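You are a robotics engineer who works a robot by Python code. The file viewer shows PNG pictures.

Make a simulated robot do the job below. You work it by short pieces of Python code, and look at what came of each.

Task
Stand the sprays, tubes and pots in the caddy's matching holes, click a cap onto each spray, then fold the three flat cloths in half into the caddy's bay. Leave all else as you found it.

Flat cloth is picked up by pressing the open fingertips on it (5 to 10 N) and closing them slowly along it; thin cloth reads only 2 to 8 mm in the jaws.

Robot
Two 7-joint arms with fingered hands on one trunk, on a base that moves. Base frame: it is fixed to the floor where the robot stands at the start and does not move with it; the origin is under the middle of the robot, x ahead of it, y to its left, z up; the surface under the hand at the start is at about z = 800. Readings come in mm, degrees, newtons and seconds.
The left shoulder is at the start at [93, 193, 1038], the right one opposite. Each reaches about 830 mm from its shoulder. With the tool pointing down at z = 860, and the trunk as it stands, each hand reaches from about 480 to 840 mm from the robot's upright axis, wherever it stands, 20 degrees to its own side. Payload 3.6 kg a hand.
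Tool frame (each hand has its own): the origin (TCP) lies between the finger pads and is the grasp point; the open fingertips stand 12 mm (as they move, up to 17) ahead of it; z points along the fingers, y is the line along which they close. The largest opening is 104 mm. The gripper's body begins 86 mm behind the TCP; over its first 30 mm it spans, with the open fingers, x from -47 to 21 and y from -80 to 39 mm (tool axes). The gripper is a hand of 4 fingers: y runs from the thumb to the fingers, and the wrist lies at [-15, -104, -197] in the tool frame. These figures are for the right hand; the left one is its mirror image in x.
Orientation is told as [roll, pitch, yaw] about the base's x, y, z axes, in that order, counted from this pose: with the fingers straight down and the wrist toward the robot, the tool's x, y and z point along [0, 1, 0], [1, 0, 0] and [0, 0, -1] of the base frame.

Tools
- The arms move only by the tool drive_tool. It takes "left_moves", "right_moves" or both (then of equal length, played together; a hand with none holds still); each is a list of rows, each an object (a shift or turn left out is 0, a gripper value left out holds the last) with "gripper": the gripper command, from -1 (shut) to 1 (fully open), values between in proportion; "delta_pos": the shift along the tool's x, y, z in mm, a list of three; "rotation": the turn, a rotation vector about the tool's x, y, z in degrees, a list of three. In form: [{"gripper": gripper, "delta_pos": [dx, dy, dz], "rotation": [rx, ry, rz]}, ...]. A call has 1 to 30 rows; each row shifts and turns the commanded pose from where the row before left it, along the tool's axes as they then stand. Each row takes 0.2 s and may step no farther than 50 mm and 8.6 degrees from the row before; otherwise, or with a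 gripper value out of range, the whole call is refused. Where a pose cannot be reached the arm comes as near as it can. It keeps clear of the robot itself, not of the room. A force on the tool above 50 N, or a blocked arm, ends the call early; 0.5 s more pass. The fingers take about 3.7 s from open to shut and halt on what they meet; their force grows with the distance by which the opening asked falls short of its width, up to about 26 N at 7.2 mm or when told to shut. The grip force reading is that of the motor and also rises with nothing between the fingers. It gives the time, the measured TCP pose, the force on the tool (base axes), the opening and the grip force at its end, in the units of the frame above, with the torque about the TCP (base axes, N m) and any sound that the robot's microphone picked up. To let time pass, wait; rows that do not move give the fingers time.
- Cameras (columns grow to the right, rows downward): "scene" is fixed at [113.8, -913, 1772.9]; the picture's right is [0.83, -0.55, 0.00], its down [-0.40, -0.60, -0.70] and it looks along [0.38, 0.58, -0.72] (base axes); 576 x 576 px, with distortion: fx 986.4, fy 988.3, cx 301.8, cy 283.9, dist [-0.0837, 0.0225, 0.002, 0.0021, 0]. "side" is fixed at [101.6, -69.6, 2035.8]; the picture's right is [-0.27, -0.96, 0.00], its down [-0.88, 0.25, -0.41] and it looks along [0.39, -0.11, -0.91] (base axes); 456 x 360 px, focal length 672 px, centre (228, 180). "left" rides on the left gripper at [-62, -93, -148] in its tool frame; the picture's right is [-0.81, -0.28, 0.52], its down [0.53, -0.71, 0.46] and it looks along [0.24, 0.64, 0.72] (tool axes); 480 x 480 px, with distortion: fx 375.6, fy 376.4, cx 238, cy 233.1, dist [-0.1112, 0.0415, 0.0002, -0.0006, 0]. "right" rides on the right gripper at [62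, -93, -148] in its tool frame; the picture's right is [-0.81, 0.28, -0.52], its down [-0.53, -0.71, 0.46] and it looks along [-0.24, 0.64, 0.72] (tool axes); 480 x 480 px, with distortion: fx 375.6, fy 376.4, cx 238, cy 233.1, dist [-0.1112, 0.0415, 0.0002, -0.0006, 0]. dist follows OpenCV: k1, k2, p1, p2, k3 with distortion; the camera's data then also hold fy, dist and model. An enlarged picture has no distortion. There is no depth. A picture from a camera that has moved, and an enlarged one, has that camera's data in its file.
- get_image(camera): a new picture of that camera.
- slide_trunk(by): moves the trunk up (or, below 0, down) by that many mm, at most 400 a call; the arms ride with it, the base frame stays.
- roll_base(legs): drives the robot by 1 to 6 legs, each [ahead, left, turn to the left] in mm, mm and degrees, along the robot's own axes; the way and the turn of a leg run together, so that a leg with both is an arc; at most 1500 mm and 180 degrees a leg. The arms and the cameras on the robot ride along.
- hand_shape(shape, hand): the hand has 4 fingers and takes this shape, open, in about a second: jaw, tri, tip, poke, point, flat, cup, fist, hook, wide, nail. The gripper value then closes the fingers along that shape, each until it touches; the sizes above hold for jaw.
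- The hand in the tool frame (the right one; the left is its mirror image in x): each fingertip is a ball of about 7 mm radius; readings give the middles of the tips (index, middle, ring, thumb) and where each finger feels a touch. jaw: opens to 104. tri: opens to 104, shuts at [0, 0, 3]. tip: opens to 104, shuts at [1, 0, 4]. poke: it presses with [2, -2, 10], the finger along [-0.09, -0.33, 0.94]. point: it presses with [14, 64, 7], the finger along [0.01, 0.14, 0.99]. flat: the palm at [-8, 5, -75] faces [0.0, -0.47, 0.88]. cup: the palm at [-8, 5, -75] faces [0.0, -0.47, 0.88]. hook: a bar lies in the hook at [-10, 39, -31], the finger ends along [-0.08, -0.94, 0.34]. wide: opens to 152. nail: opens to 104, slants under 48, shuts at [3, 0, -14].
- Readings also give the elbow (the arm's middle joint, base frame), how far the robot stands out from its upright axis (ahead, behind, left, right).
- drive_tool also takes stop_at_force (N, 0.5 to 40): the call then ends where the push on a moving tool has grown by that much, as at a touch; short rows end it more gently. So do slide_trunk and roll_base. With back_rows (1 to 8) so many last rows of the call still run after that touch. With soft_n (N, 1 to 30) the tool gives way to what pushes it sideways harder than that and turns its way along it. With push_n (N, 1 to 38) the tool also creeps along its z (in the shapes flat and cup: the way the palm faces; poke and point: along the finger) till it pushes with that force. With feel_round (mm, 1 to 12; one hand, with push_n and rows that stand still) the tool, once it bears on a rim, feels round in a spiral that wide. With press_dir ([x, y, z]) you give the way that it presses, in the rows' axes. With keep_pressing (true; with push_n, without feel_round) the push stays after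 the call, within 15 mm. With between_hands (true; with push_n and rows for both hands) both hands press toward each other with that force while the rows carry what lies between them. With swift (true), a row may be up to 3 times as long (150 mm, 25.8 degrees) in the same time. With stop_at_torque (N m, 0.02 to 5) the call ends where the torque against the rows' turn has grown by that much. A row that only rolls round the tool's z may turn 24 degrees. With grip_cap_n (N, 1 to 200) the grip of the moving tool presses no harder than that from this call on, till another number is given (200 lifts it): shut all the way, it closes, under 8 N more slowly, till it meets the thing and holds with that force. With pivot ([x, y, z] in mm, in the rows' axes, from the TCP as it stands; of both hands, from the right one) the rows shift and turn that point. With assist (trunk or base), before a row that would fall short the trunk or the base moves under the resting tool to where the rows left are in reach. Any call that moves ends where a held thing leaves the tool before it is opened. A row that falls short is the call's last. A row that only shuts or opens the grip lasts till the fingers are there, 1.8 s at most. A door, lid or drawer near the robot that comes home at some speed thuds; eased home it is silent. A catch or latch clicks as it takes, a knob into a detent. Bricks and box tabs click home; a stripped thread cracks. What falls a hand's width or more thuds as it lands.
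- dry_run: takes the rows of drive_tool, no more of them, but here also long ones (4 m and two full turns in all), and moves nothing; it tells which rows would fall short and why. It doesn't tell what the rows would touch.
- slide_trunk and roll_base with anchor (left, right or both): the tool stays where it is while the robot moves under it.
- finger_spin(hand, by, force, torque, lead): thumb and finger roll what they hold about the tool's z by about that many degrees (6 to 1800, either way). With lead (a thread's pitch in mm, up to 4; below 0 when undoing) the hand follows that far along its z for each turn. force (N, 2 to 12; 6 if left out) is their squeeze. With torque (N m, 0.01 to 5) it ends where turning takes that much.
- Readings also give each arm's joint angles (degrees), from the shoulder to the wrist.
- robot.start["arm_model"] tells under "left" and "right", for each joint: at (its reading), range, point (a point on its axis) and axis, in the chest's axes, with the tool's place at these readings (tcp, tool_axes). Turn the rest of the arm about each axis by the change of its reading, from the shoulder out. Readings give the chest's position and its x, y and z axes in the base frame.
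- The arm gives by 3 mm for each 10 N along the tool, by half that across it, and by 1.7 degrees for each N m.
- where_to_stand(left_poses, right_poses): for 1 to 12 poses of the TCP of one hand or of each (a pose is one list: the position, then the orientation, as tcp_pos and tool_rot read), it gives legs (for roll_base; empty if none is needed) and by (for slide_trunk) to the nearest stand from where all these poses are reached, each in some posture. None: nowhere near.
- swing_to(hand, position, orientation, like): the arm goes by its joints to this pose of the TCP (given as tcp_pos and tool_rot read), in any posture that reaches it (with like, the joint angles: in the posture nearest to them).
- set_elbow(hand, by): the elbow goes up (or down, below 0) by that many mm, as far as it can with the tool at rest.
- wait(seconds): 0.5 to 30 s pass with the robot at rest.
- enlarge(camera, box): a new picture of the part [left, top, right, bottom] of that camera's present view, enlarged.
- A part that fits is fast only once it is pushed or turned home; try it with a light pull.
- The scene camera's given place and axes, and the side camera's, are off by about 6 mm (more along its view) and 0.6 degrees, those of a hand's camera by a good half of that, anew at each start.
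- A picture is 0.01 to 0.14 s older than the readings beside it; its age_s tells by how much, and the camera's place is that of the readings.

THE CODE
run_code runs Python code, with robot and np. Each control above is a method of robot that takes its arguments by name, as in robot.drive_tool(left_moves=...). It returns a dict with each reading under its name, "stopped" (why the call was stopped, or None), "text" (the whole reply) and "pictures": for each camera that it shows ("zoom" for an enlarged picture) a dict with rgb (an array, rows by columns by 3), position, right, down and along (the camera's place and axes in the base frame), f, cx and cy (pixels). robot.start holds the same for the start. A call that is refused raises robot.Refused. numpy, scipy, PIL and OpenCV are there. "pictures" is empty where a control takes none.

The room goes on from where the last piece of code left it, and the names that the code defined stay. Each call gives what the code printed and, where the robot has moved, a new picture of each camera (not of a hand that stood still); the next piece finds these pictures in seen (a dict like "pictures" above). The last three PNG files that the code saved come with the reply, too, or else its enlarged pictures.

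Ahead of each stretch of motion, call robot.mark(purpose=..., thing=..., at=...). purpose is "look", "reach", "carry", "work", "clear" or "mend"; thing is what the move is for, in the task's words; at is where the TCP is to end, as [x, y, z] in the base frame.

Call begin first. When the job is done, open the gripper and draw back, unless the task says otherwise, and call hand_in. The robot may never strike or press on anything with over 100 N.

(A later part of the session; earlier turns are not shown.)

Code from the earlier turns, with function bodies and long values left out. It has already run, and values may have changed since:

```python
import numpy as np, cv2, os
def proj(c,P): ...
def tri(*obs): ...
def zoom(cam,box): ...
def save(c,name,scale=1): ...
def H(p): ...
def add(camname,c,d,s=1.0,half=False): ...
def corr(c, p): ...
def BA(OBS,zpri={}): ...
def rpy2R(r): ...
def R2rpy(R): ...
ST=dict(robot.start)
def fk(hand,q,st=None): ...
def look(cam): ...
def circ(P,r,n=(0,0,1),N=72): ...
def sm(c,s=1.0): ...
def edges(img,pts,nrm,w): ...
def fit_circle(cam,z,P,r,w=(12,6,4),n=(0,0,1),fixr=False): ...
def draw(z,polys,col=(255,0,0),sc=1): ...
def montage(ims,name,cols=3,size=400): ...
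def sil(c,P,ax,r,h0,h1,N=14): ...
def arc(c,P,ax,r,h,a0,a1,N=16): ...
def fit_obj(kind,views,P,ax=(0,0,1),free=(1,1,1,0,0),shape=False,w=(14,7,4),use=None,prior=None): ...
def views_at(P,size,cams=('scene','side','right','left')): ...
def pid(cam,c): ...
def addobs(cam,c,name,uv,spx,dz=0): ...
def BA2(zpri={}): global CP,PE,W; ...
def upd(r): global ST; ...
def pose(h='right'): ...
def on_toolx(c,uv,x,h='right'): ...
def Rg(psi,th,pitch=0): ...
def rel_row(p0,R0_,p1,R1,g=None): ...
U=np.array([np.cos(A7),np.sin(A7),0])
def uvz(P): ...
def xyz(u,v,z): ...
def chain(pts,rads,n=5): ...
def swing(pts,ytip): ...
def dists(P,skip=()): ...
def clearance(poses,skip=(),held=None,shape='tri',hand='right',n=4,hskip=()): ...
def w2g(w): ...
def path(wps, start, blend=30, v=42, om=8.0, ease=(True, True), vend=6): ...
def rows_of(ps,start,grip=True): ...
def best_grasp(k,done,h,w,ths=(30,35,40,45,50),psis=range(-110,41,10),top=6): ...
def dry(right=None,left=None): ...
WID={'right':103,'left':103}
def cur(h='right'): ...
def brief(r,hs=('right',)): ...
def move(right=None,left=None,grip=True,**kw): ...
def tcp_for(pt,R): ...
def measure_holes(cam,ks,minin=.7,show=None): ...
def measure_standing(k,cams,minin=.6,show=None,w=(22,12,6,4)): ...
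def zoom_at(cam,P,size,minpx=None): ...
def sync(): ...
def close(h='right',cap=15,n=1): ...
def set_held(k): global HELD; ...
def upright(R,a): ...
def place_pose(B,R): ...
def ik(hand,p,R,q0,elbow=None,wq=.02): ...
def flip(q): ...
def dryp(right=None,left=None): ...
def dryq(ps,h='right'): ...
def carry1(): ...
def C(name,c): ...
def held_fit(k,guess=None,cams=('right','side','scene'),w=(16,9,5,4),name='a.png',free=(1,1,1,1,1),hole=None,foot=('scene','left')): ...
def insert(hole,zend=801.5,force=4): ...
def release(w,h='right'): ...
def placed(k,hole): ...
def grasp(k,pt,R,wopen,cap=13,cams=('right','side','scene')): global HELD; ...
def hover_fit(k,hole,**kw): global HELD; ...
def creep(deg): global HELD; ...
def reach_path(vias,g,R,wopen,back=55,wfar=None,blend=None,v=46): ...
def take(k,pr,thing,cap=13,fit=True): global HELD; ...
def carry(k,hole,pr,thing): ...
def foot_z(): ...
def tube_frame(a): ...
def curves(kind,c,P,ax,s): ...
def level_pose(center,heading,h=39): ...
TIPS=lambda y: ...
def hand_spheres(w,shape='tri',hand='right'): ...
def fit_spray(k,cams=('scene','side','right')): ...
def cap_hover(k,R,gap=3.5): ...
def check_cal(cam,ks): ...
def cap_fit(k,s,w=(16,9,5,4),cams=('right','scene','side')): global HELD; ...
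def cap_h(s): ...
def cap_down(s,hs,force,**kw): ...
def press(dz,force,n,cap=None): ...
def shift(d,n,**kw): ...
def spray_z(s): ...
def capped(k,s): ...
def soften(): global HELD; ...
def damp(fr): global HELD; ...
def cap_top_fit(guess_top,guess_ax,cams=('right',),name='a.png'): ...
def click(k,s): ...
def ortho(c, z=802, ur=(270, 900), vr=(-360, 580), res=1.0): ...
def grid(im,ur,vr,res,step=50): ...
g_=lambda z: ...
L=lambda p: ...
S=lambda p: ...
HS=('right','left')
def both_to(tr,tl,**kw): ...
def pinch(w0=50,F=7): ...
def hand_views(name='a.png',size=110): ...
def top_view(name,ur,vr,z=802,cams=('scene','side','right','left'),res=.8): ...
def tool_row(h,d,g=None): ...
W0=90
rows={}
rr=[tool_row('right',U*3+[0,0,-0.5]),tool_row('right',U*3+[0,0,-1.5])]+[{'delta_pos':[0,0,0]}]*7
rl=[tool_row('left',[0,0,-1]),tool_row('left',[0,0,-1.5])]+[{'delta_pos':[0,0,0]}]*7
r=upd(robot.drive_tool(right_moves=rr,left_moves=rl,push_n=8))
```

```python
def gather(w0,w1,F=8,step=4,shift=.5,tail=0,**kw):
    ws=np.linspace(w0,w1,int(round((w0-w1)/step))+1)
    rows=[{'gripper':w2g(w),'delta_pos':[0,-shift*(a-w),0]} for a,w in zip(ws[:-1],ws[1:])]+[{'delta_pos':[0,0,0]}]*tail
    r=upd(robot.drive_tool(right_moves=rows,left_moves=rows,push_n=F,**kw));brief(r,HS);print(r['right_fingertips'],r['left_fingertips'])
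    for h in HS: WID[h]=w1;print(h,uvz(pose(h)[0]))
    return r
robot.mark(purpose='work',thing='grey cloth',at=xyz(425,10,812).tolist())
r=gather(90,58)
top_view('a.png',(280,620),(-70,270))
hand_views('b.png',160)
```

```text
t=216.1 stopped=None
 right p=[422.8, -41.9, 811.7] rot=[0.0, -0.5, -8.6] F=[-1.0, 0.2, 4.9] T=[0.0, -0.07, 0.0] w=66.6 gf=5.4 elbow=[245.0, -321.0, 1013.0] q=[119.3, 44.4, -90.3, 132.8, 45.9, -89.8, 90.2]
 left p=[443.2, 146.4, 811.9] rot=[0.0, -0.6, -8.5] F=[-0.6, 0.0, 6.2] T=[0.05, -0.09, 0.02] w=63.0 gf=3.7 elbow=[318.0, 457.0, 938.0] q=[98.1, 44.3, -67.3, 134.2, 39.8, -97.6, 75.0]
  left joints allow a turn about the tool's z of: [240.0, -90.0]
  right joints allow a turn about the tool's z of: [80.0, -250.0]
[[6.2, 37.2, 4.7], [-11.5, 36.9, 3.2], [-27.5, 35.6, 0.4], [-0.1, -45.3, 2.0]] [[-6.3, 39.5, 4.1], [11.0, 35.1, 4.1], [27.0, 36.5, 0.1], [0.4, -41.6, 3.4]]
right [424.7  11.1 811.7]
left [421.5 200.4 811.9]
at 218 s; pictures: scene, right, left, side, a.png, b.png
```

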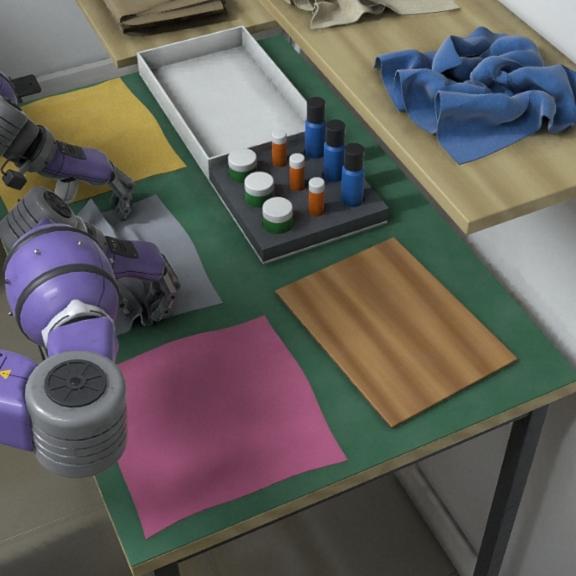

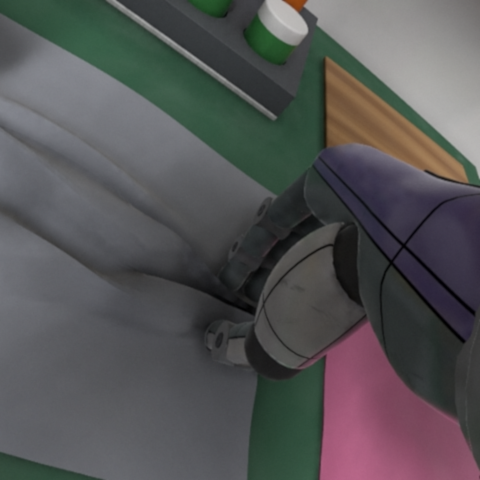

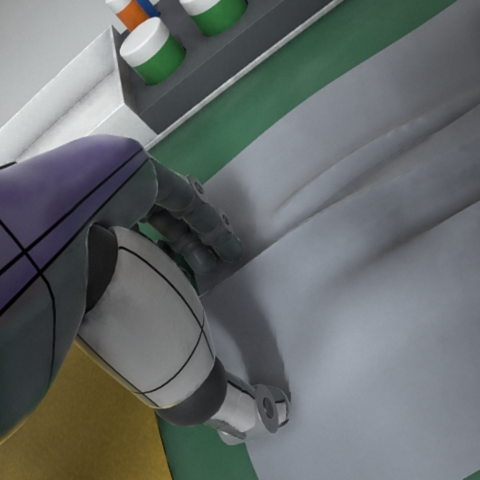

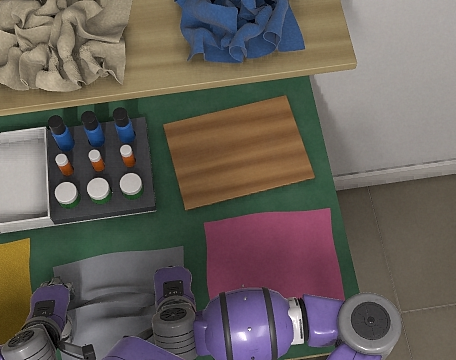

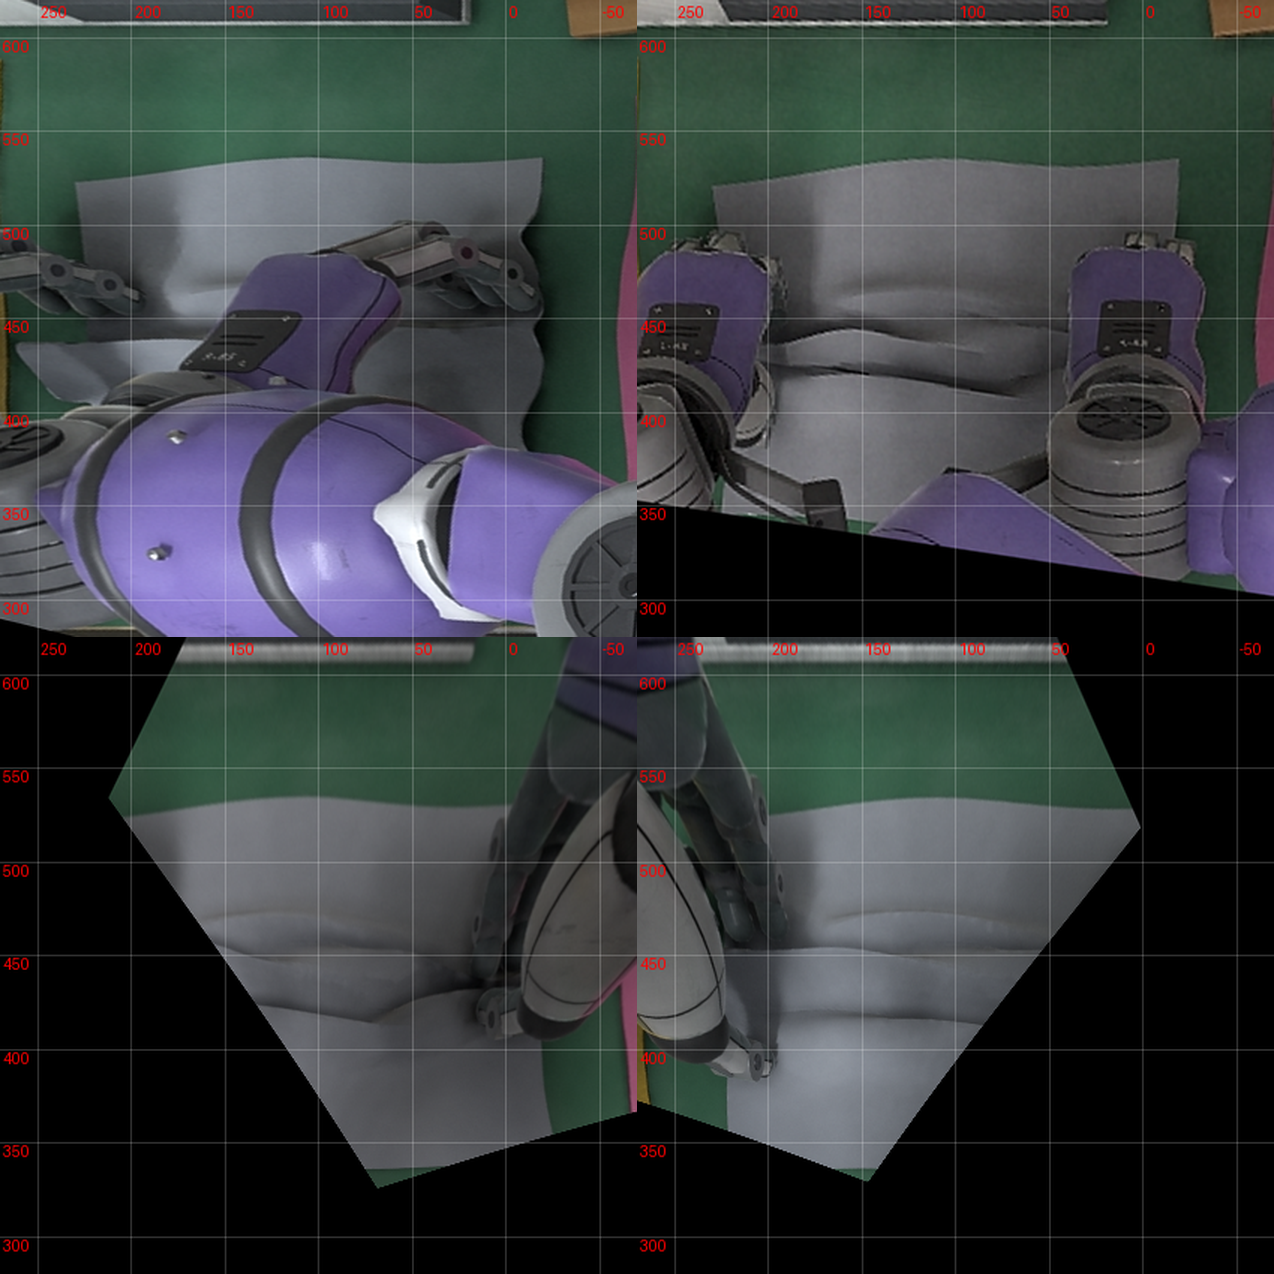

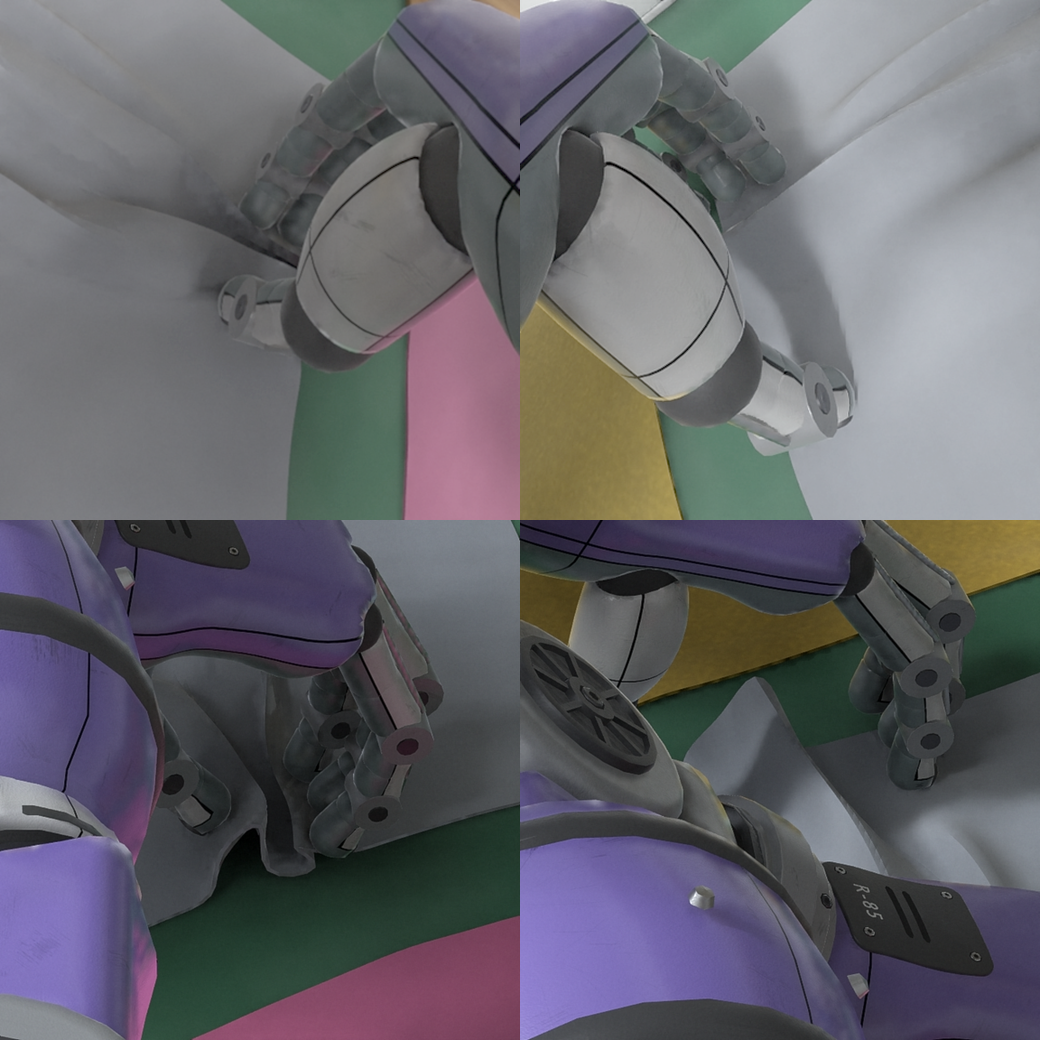

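```python
r=robot.get_image(camera='right')
print(r['text'])
```

```text
taken
at 218 s; pictures: none, as the robot has not moved
```

```python
r=upd(robot.wait(seconds=0.5));brief(r,HS);print(r['right_fingertips'],r['left_fingertips'])
print(r['text'])
hand_views('b.png',130)
```

```text
t=218.1 stopped=None
 right p=[423.6, -42.9, 812.0] rot=[-0.1, -0.5, -8.5] F=[2.8, -0.6, 4.9] T=[-0.02, -0.02, 0.04] w=22.7 gf=0.6 elbow=[245.0, -322.0, 1013.0] q=[119.3, 44.6, -90.2, 132.9, 45.8, -89.7, 90.1]
 left p=[443.7, 146.4, 811.6] rot=[0.0, -0.7, -8.5] F=[-0.4, 0.3, 6.7] T=[0.02, -0.1, 0.0] w=68.3 gf=0.0 elbow=[318.0, 457.0, 938.0] q=[98.1, 44.4, -67.3, 134.2, 39.8, -97.7, 75.0]
  left_mean force: [-0.13, 0.22, 5.79]
  right_mean force: [2.69, -0.7, 5.15]
[[5.1, 16.5, 3.2], [-11.0, 17.2, 3.5], [-28.2, 11.0, 0.2], [-0.5, -16.9, 1.9]] [[-6.6, 37.4, 3.9], [11.3, 39.8, 4.8], [27.0, 36.5, 0.1], [0.5, -46.1, 2.7]]
time_s: 218.1
left_tcp_pos: [443.7, 146.4, 811.6]
left_tool_rot: [0.0, -0.7, -8.5]
left_ft_force: [-0.4, 0.3, 6.7]
left_mean force: [-0.13, 0.22, 5.79]
left_torque: [0.02, -0.1, 0.0]
left_gripper_width: 68.3
left_gripper_force: 0.0
left_shape: jaw
left_fingertips: [[-6.6, 37.4, 3.9], [11.3, 39.8, 4.8], [27.0, 36.5, 0.1], [0.5, -46.1, 2.7]]
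left_joint angles: [98.1, 44.4, -67.3, 134.2, 39.8, -97.7, 75.0]
left_elbow: [318.0, 457.0, 938.0]
right_tcp_pos: [423.6, -42.9, 812.0]
right_tool_rot: [-0.1, -0.5, -8.5]
right_ft_force: [2.8, -0.6, 4.9]
right_mean force: [2.69, -0.7, 5.15]
right_torque: [-0.02, -0.02, 0.04]
right_gripper_width: 22.7
right_gripper_force: 0.6
right_shape: jaw
right_fingertips: [[5.1, 16.5, 3.2], [-11.0, 17.2, 3.5], [-28.2, 11.0, 0.2], [-0.5, -16.9, 1.9]]
right_joint angles: [119.3, 44.6, -90.2, 132.9, 45.8, -89.7, 90.1]
right_elbow: [245.0, -322.0, 1013.0]
trunk travel left (down, up): [-269.0, 267.0]
robot x, y, heading: [-36.5, 105.8, -7.0]
stands out: [540.0, 290.0, 460.0, 450.0]
chest position: [36.5, 97.2, 1052.7]
chest axes: [[0.8053, -0.0988, -0.5846], [0.1219, 0.9925, 0.0], [0.5802, -0.0713, 0.8113]]
at 219 s; pictures: scene, left, side, b.png
```

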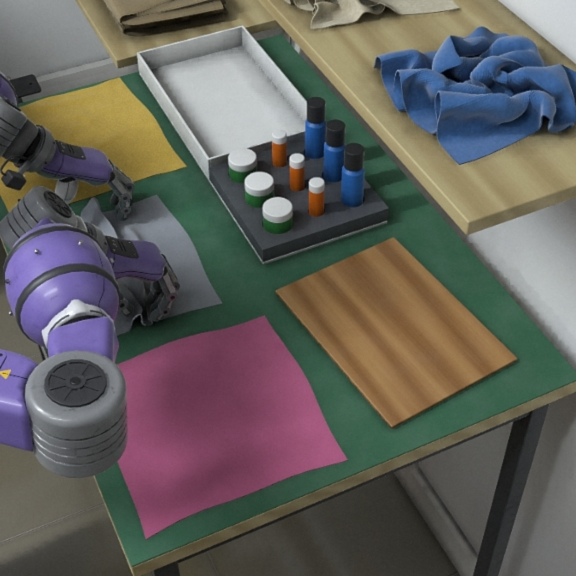

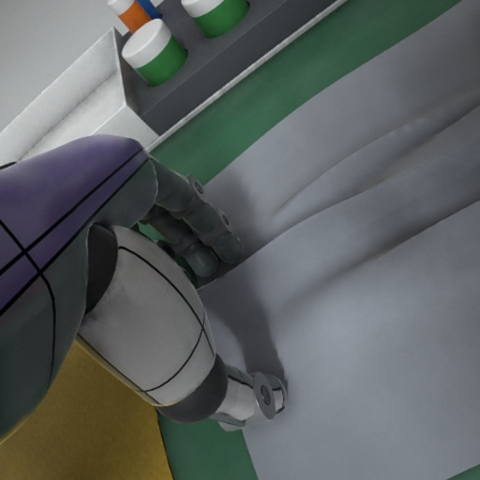

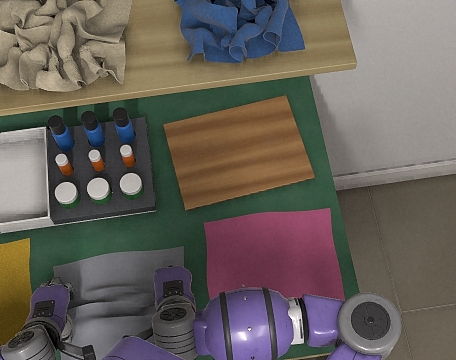

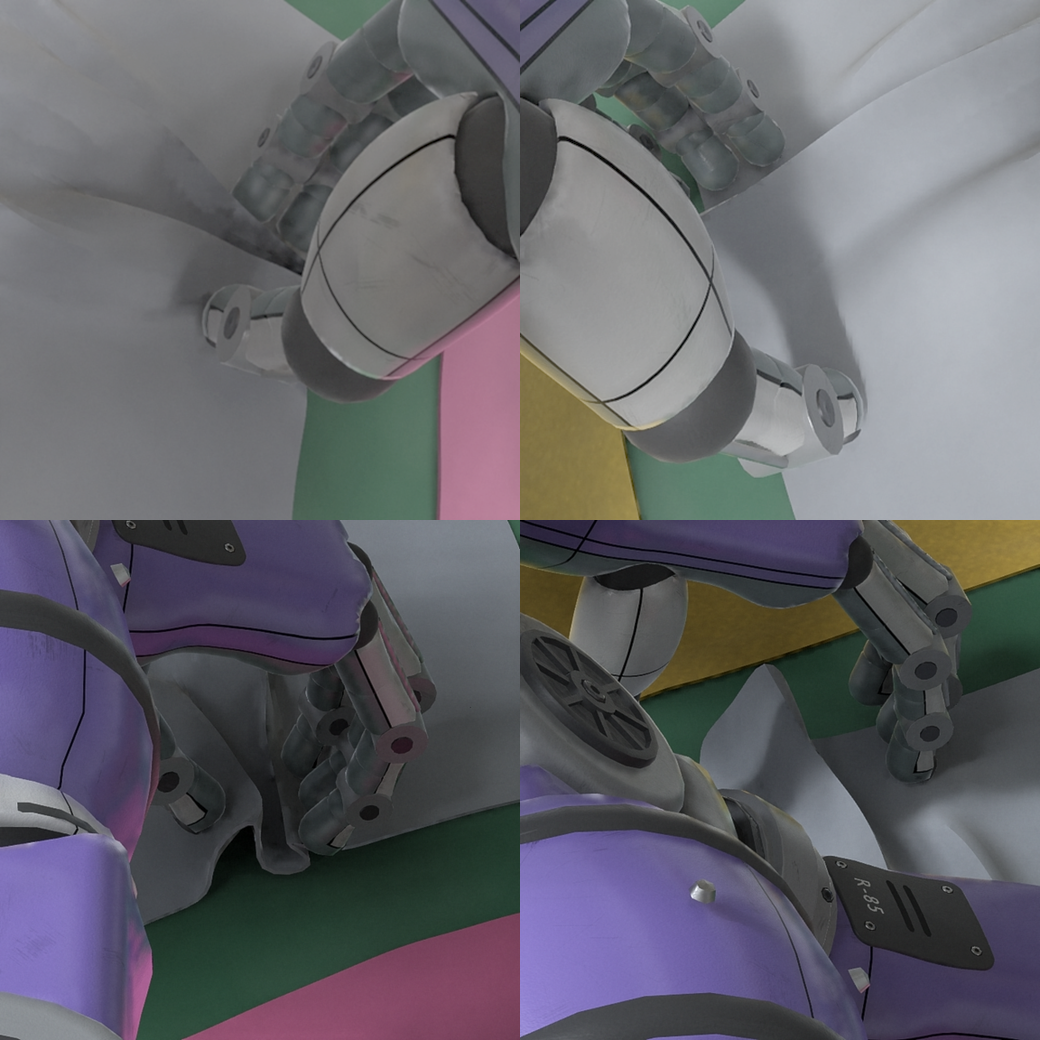

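```python
ims=[]
ur,vr=(290,590),(-60,260)
for n in('scene','side'):
    ims.append(grid(ortho(C(n,robot.start['pictures'][n]),802,ur,vr,.6),ur,vr,.6))
for n in('right','left'):
    ims.append(grid(ortho(C(n,look(n)),802,ur,vr,.6),ur,vr,.6))
montage(ims,'a.png',2,700)
z=zoom_at('side',xyz(340,100,802),330);z2=zoom_at('scene',xyz(360,60,802),300)
montage([z['rgb'],z2['rgb']],'b.png',2,700)
```

```text
at 219 s; pictures: a.png, b.png
```

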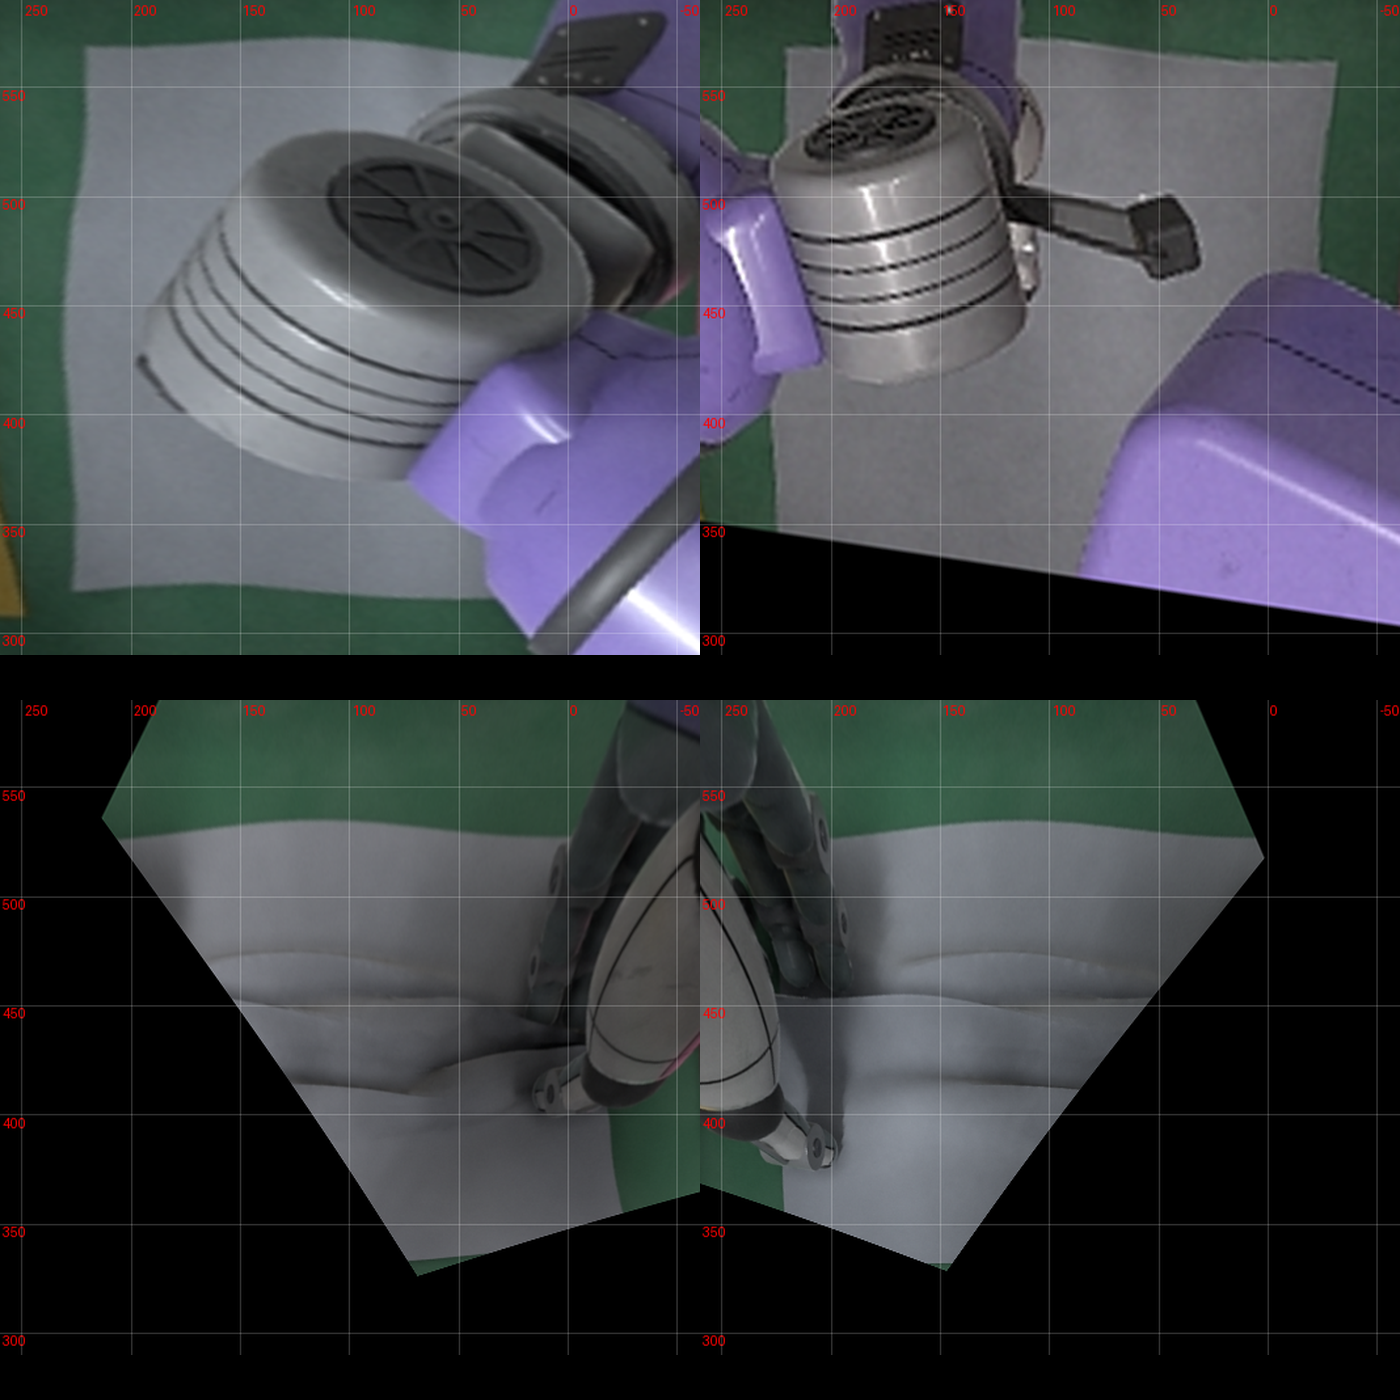

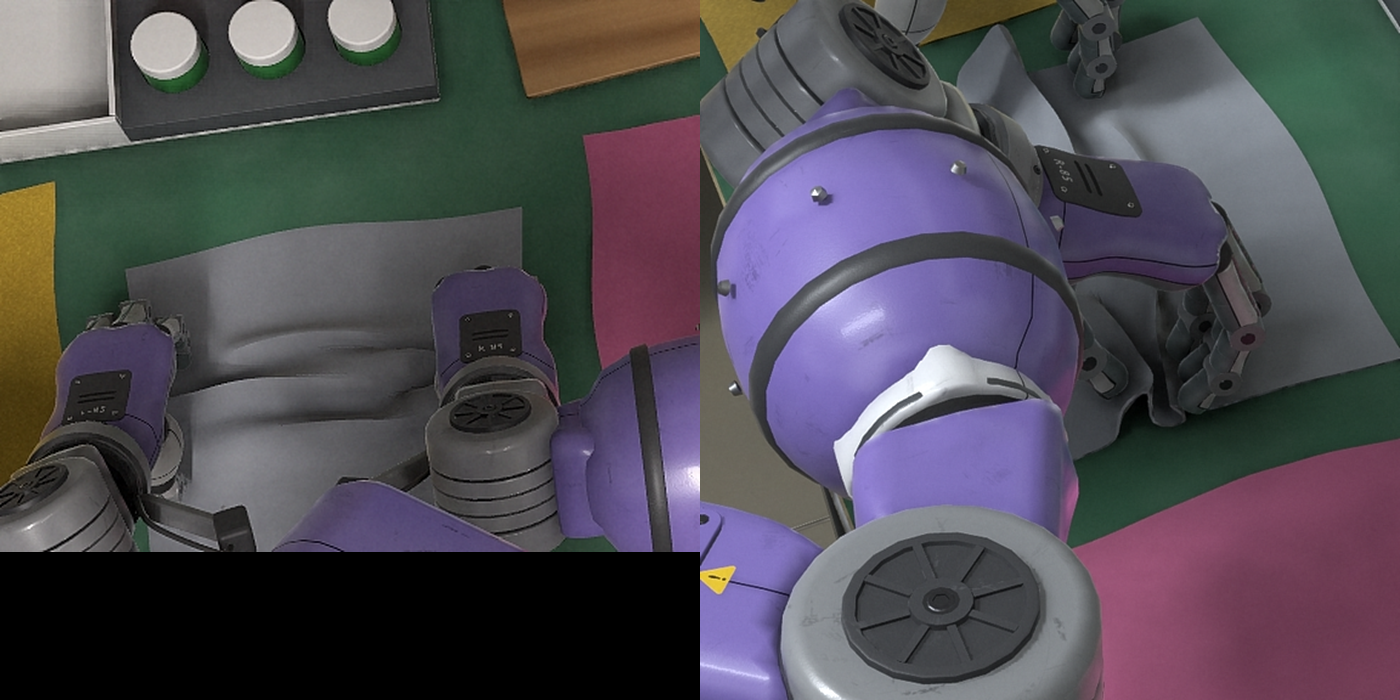

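```python
robot.mark(purpose='work',thing='grey cloth',at=xyz(425,10,812).tolist())
rl=[tool_row('left',U*1+[0,0,3.5]),tool_row('left',U*3,-1),{'gripper':-1},{'gripper':-1}]
rr=[{'delta_pos':[0,0,0]},{'gripper':-1},{'gripper':-1},{'gripper':-1}]
r=upd(robot.drive_tool(right_moves=rr,left_moves=rl,grip_cap_n=200));brief(r,HS);print(r['right_fingertips'],r['left_fingertips'])
for h in HS: WID[h]=r[h+'_gripper_width']
top_view('a.png',(280,620),(-70,270))
hand_views('b.png',130)
```

```text
t=219.9 stopped=None
 right p=[423.3, -42.6, 811.3] rot=[0.0, -0.4, -8.6] F=[1.2, -0.8, 4.7] T=[0.01, -0.03, 0.01] w=9.0 gf=26.0 elbow=[245.0, -322.0, 1013.0] q=[119.2, 44.6, -90.2, 132.9, 45.9, -89.7, 90.2]
 left p=[446.8, 146.1, 812.8] rot=[0.0, -0.3, -8.5] F=[-0.5, -0.1, 0.3] T=[0.01, -0.01, 0.01] w=44.2 gf=0.1 elbow=[319.0, 456.0, 939.0] q=[98.3, 44.2, -67.0, 133.4, 40.5, -97.4, 74.5]
  left_mean force: [-0.39, -0.07, 0.47]
  right_mean force: [1.04, 0.2, 3.27]
  left joints allow a turn about the tool's z of: [240.0, -90.0]
  right joints allow a turn about the tool's z of: [80.0, -250.0]
[[4.6, 10.6, 3.1], [-10.5, 8.8, 2.3], [-28.2, 7.1, -0.1], [3.1, -4.8, 0.9]] [[-6.0, 22.2, 4.3], [11.2, 39.6, 3.6], [26.2, 21.6, -0.4], [0.5, -26.2, 2.8]]
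at 222 s; pictures: scene, right, left, side, a.png, b.png
```

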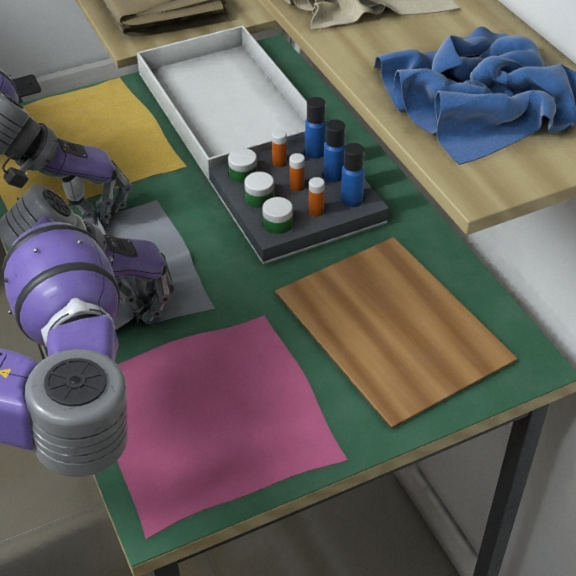

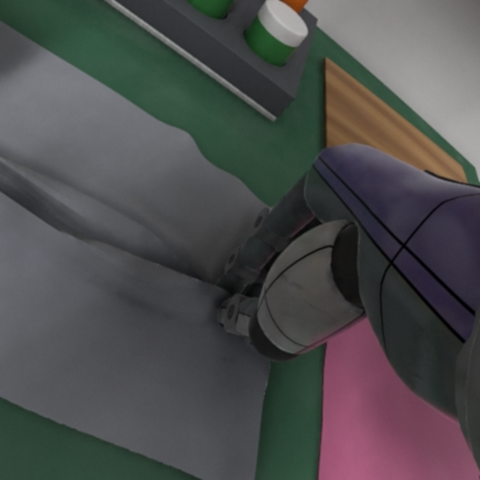

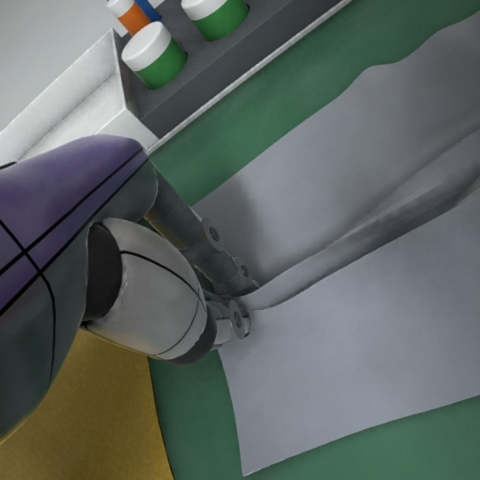

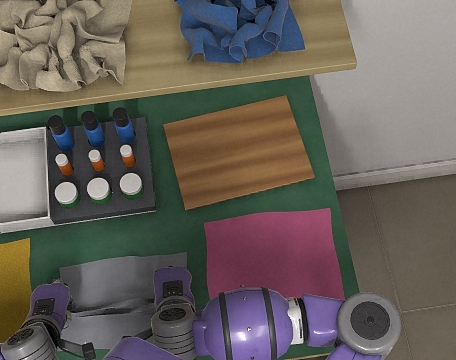

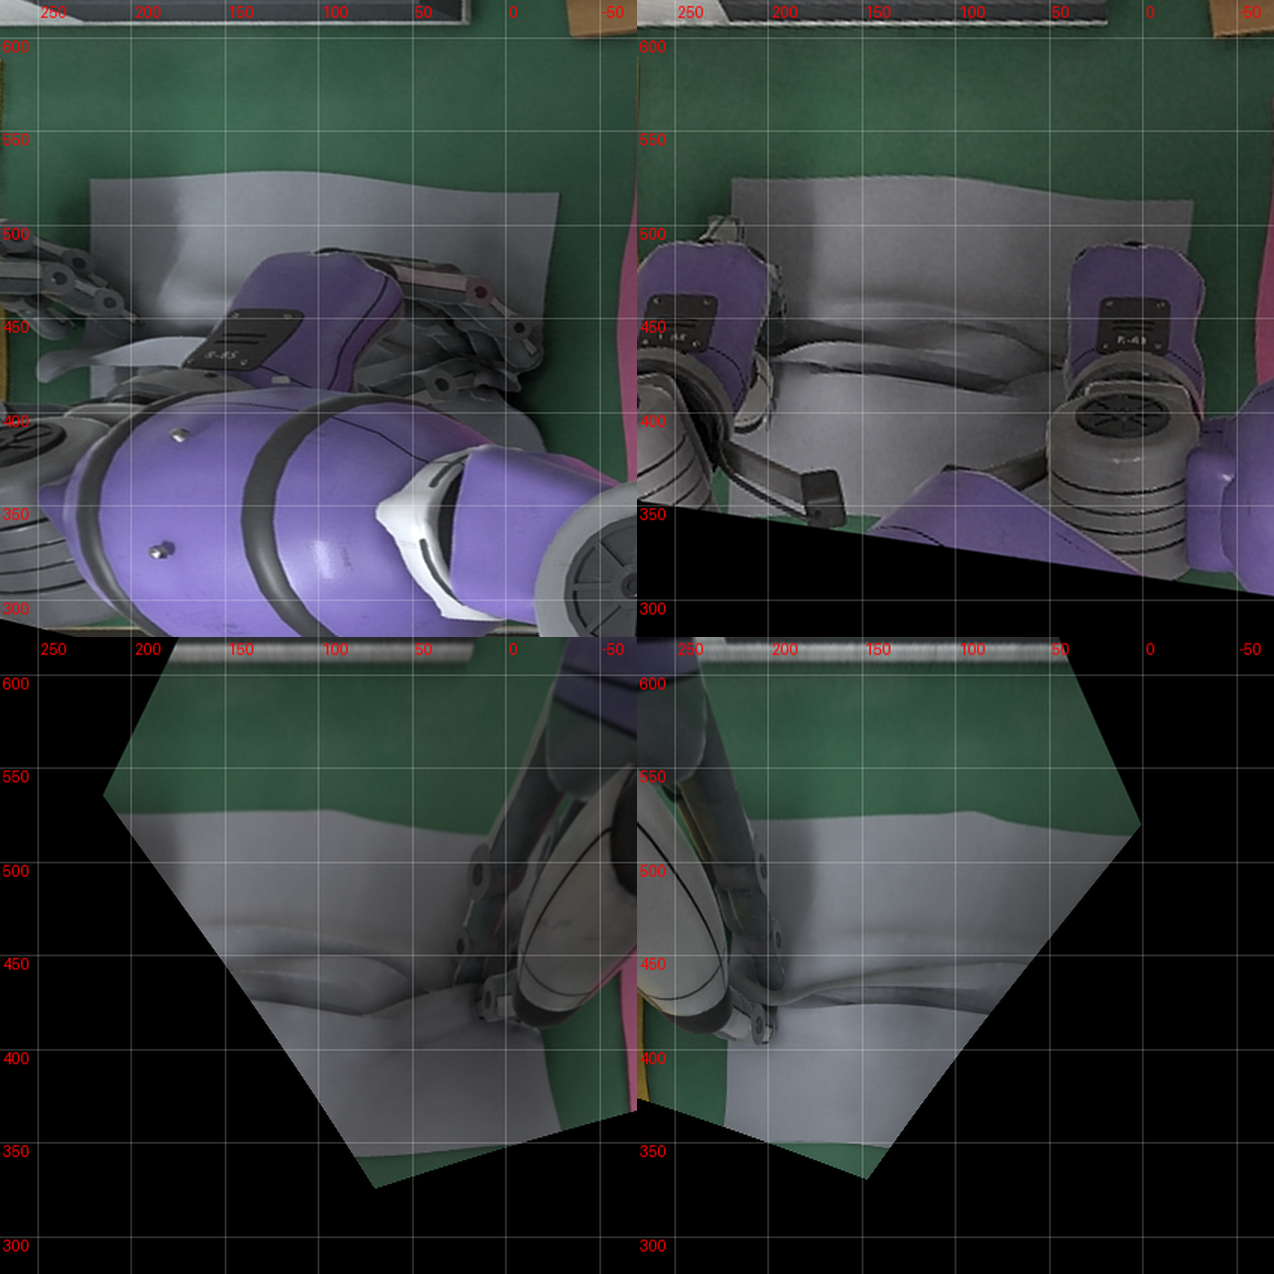

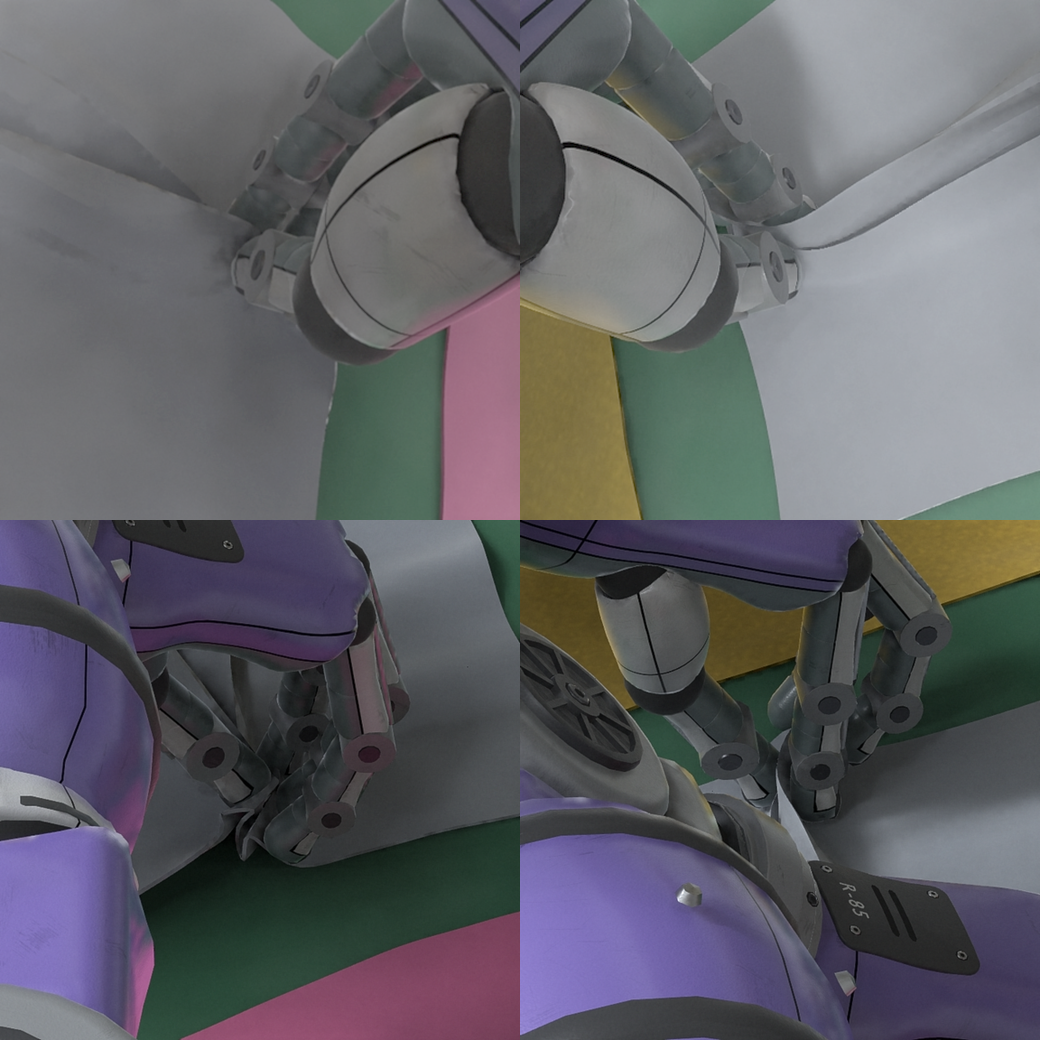

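```python
r=upd(robot.wait(seconds=0.5));brief(r,HS);print(r['right_fingertips'],r['left_fingertips'])
for h in HS:
    p,R=pose(h)[:2];print(h,uvz(p),[uvz(p+R@np.array(t)).round(1).tolist() for t in r[h+'_fingertips']])
ims=[]
ur,vr=(310,560),(-50,250)
for n in('scene','side'):
    ims.append(grid(ortho(C(n,zoom_at(n,xyz(435,100,802),380)),802,ur,vr,.5),ur,vr,.5))
for n in('right','left'):
    ims.append(grid(ortho(C(n,look(n)),802,ur,vr,.5),ur,vr,.5))
montage(ims,'a.png',2,700)
```

```text
t=222.8 stopped=None
 right p=[423.1, -42.0, 813.4] rot=[-0.2, -0.5, -8.5] F=[0.0, 1.7, 9.6] T=[-0.14, 0.07, -0.02] w=2.5 gf=26.8 elbow=[246.0, -321.0, 1014.0] q=[119.5, 44.3, -90.1, 132.9, 46.1, -90.0, 90.1]
 left p=[446.5, 145.3, 813.9] rot=[-0.1, -0.4, -8.5] F=[0.1, -3.1, 2.2] T=[0.02, 0.04, 0.04] w=5.0 gf=26.2 elbow=[320.0, 456.0, 939.0] q=[98.4, 44.1, -66.9, 133.4, 40.6, -97.5, 74.6]
  left_mean force: [-0.2, -2.57, 2.89]
  right_mean force: [-0.01, 1.37, 9.49]
[[5.1, 8.9, 3.9], [-11.0, 8.9, 4.5], [-27.5, 0.9, -0.7], [-1.5, -2.8, -0.5]] [[-8.2, 6.9, 6.7], [11.4, 23.2, 2.6], [26.8, 11.0, 0.5], [4.8, 1.5, 1.0]]
right [425.   11.  813.4] [[434.1, 15.9, 809.6], [433.7, -0.2, 809.0], [425.3, -16.5, 814.2], [422.2, 9.6, 813.9]]
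left [424.9 199.7 813.9] [[431.7, 191.4, 807.3], [448.4, 210.6, 811.4], [436.6, 226.3, 813.4], [426.6, 204.5, 812.9]]
at 223 s; pictures: scene, side, a.png
```

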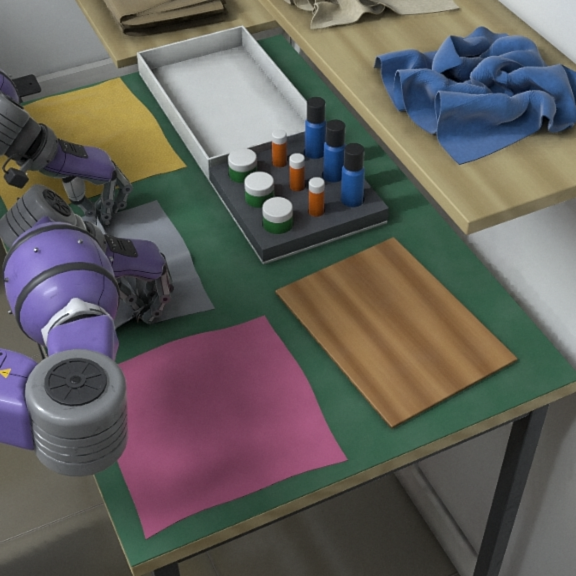

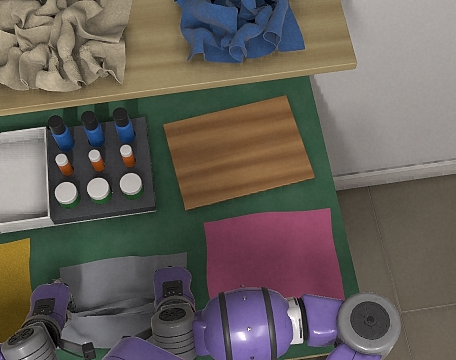

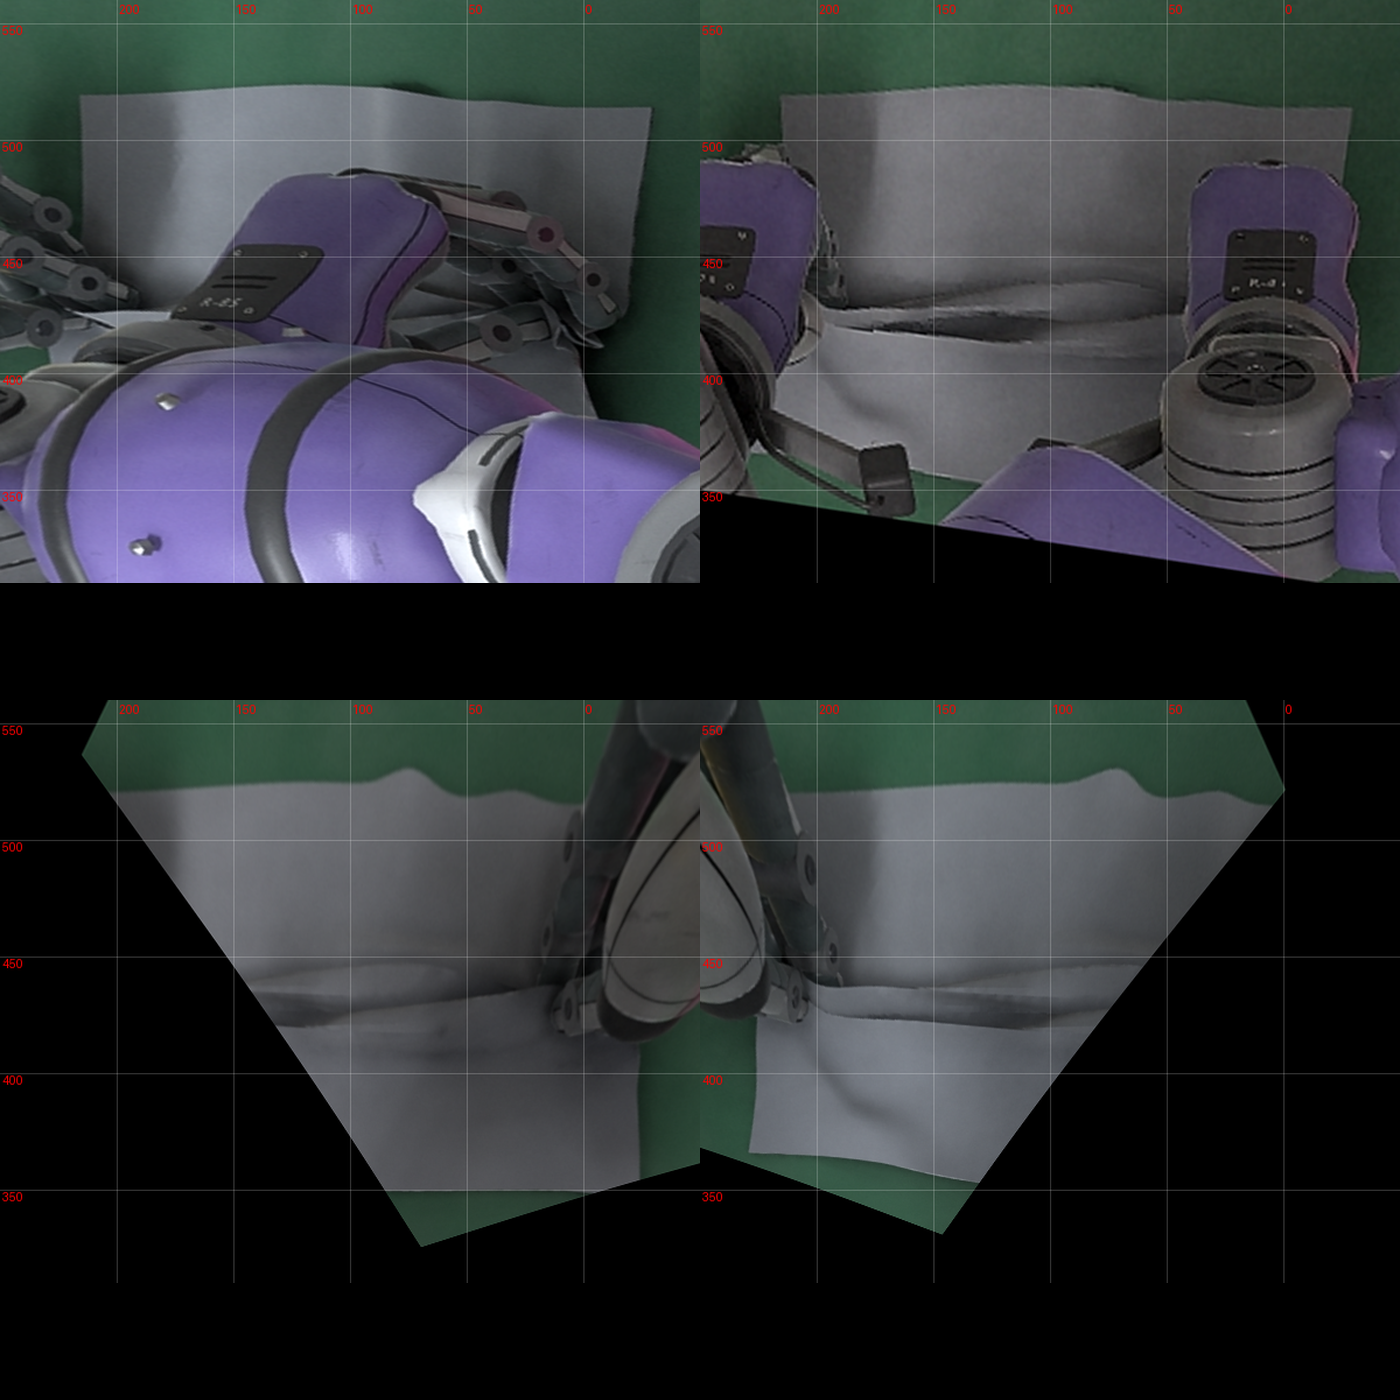

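```python
robot.mark(purpose='mend',thing='grey cloth',at=xyz(415,200,812).tolist())
ws=np.arange(15,71,5.)
rows=[{'gripper':w2g(w),'delta_pos':[0,-1.0,0]} for w in ws]+[{'delta_pos':[0,0,0]}]*2
r=upd(robot.drive_tool(left_moves=rows,push_n=5));brief(r,HS);WID['left']=70
def tips(r,hs=HS):
    for h in hs:
        p,R=pose(h)[:2];print(h,uvz(p),[uvz(p+R@np.array(t)).round(1).tolist() for t in r[h+'_fingertips']])
tips(r)
def cloth_view(ur,vr,name='a.png',z=802):
    ims=[]
    for n in('scene','side'):
        c=zoom_at(n,xyz(np.mean(ur),np.mean(vr),z),1.3*(vr[1]-vr[0]))
        if c is not None: ims.append(grid(ortho(C(n,c),z,ur,vr,.5),ur,vr,.5))
    for n in('right','left'):
        ims.append(grid(ortho(C(n,look(n)),z,ur,vr,.5),ur,vr,.5))
    montage(ims,name,2,640)
cloth_view((290,590),(-50,250))
hand_views('b.png',150)
```

```text
t=226.0 stopped=None
 right p=[423.2, -42.2, 813.4] rot=[-0.2, -0.5, -8.6] F=[-0.4, 0.5, 9.5] T=[-0.11, 0.04, -0.01] w=2.5 gf=26.2 elbow=[246.0, -321.0, 1014.0] q=[119.5, 44.4, -90.1, 132.9, 46.2, -90.0, 90.1]
 left p=[435.0, 148.2, 812.9] rot=[0.0, -0.3, -8.5] F=[0.1, -0.2, 0.1] T=[0.03, 0.03, 0.01] w=71.1 gf=0.1 elbow=[317.0, 458.0, 938.0] q=[97.7, 44.6, -66.9, 135.8, 40.3, -98.8, 75.8]
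  left_mean force: [0.15, -0.14, 0.15]
  right_mean force: [-0.17, 0.64, 9.53]
  left joints allow a turn about the tool's z of: [250.0, -80.0]
right [425.2  10.8 813.4] [[434.2, 15.7, 809.6], [433.8, -0.4, 809.0], [425.4, -16.7, 814.2], [422.3, 9.4, 813.9]]
left [413.2 201.2 812.9] [[454.8, 193.8, 808.7], [456.5, 211.2, 808.8], [456.8, 228.1, 812.9], [368.9, 202.2, 809.3]]
at 226 s; pictures: scene, left, side, a.png, b.png
```

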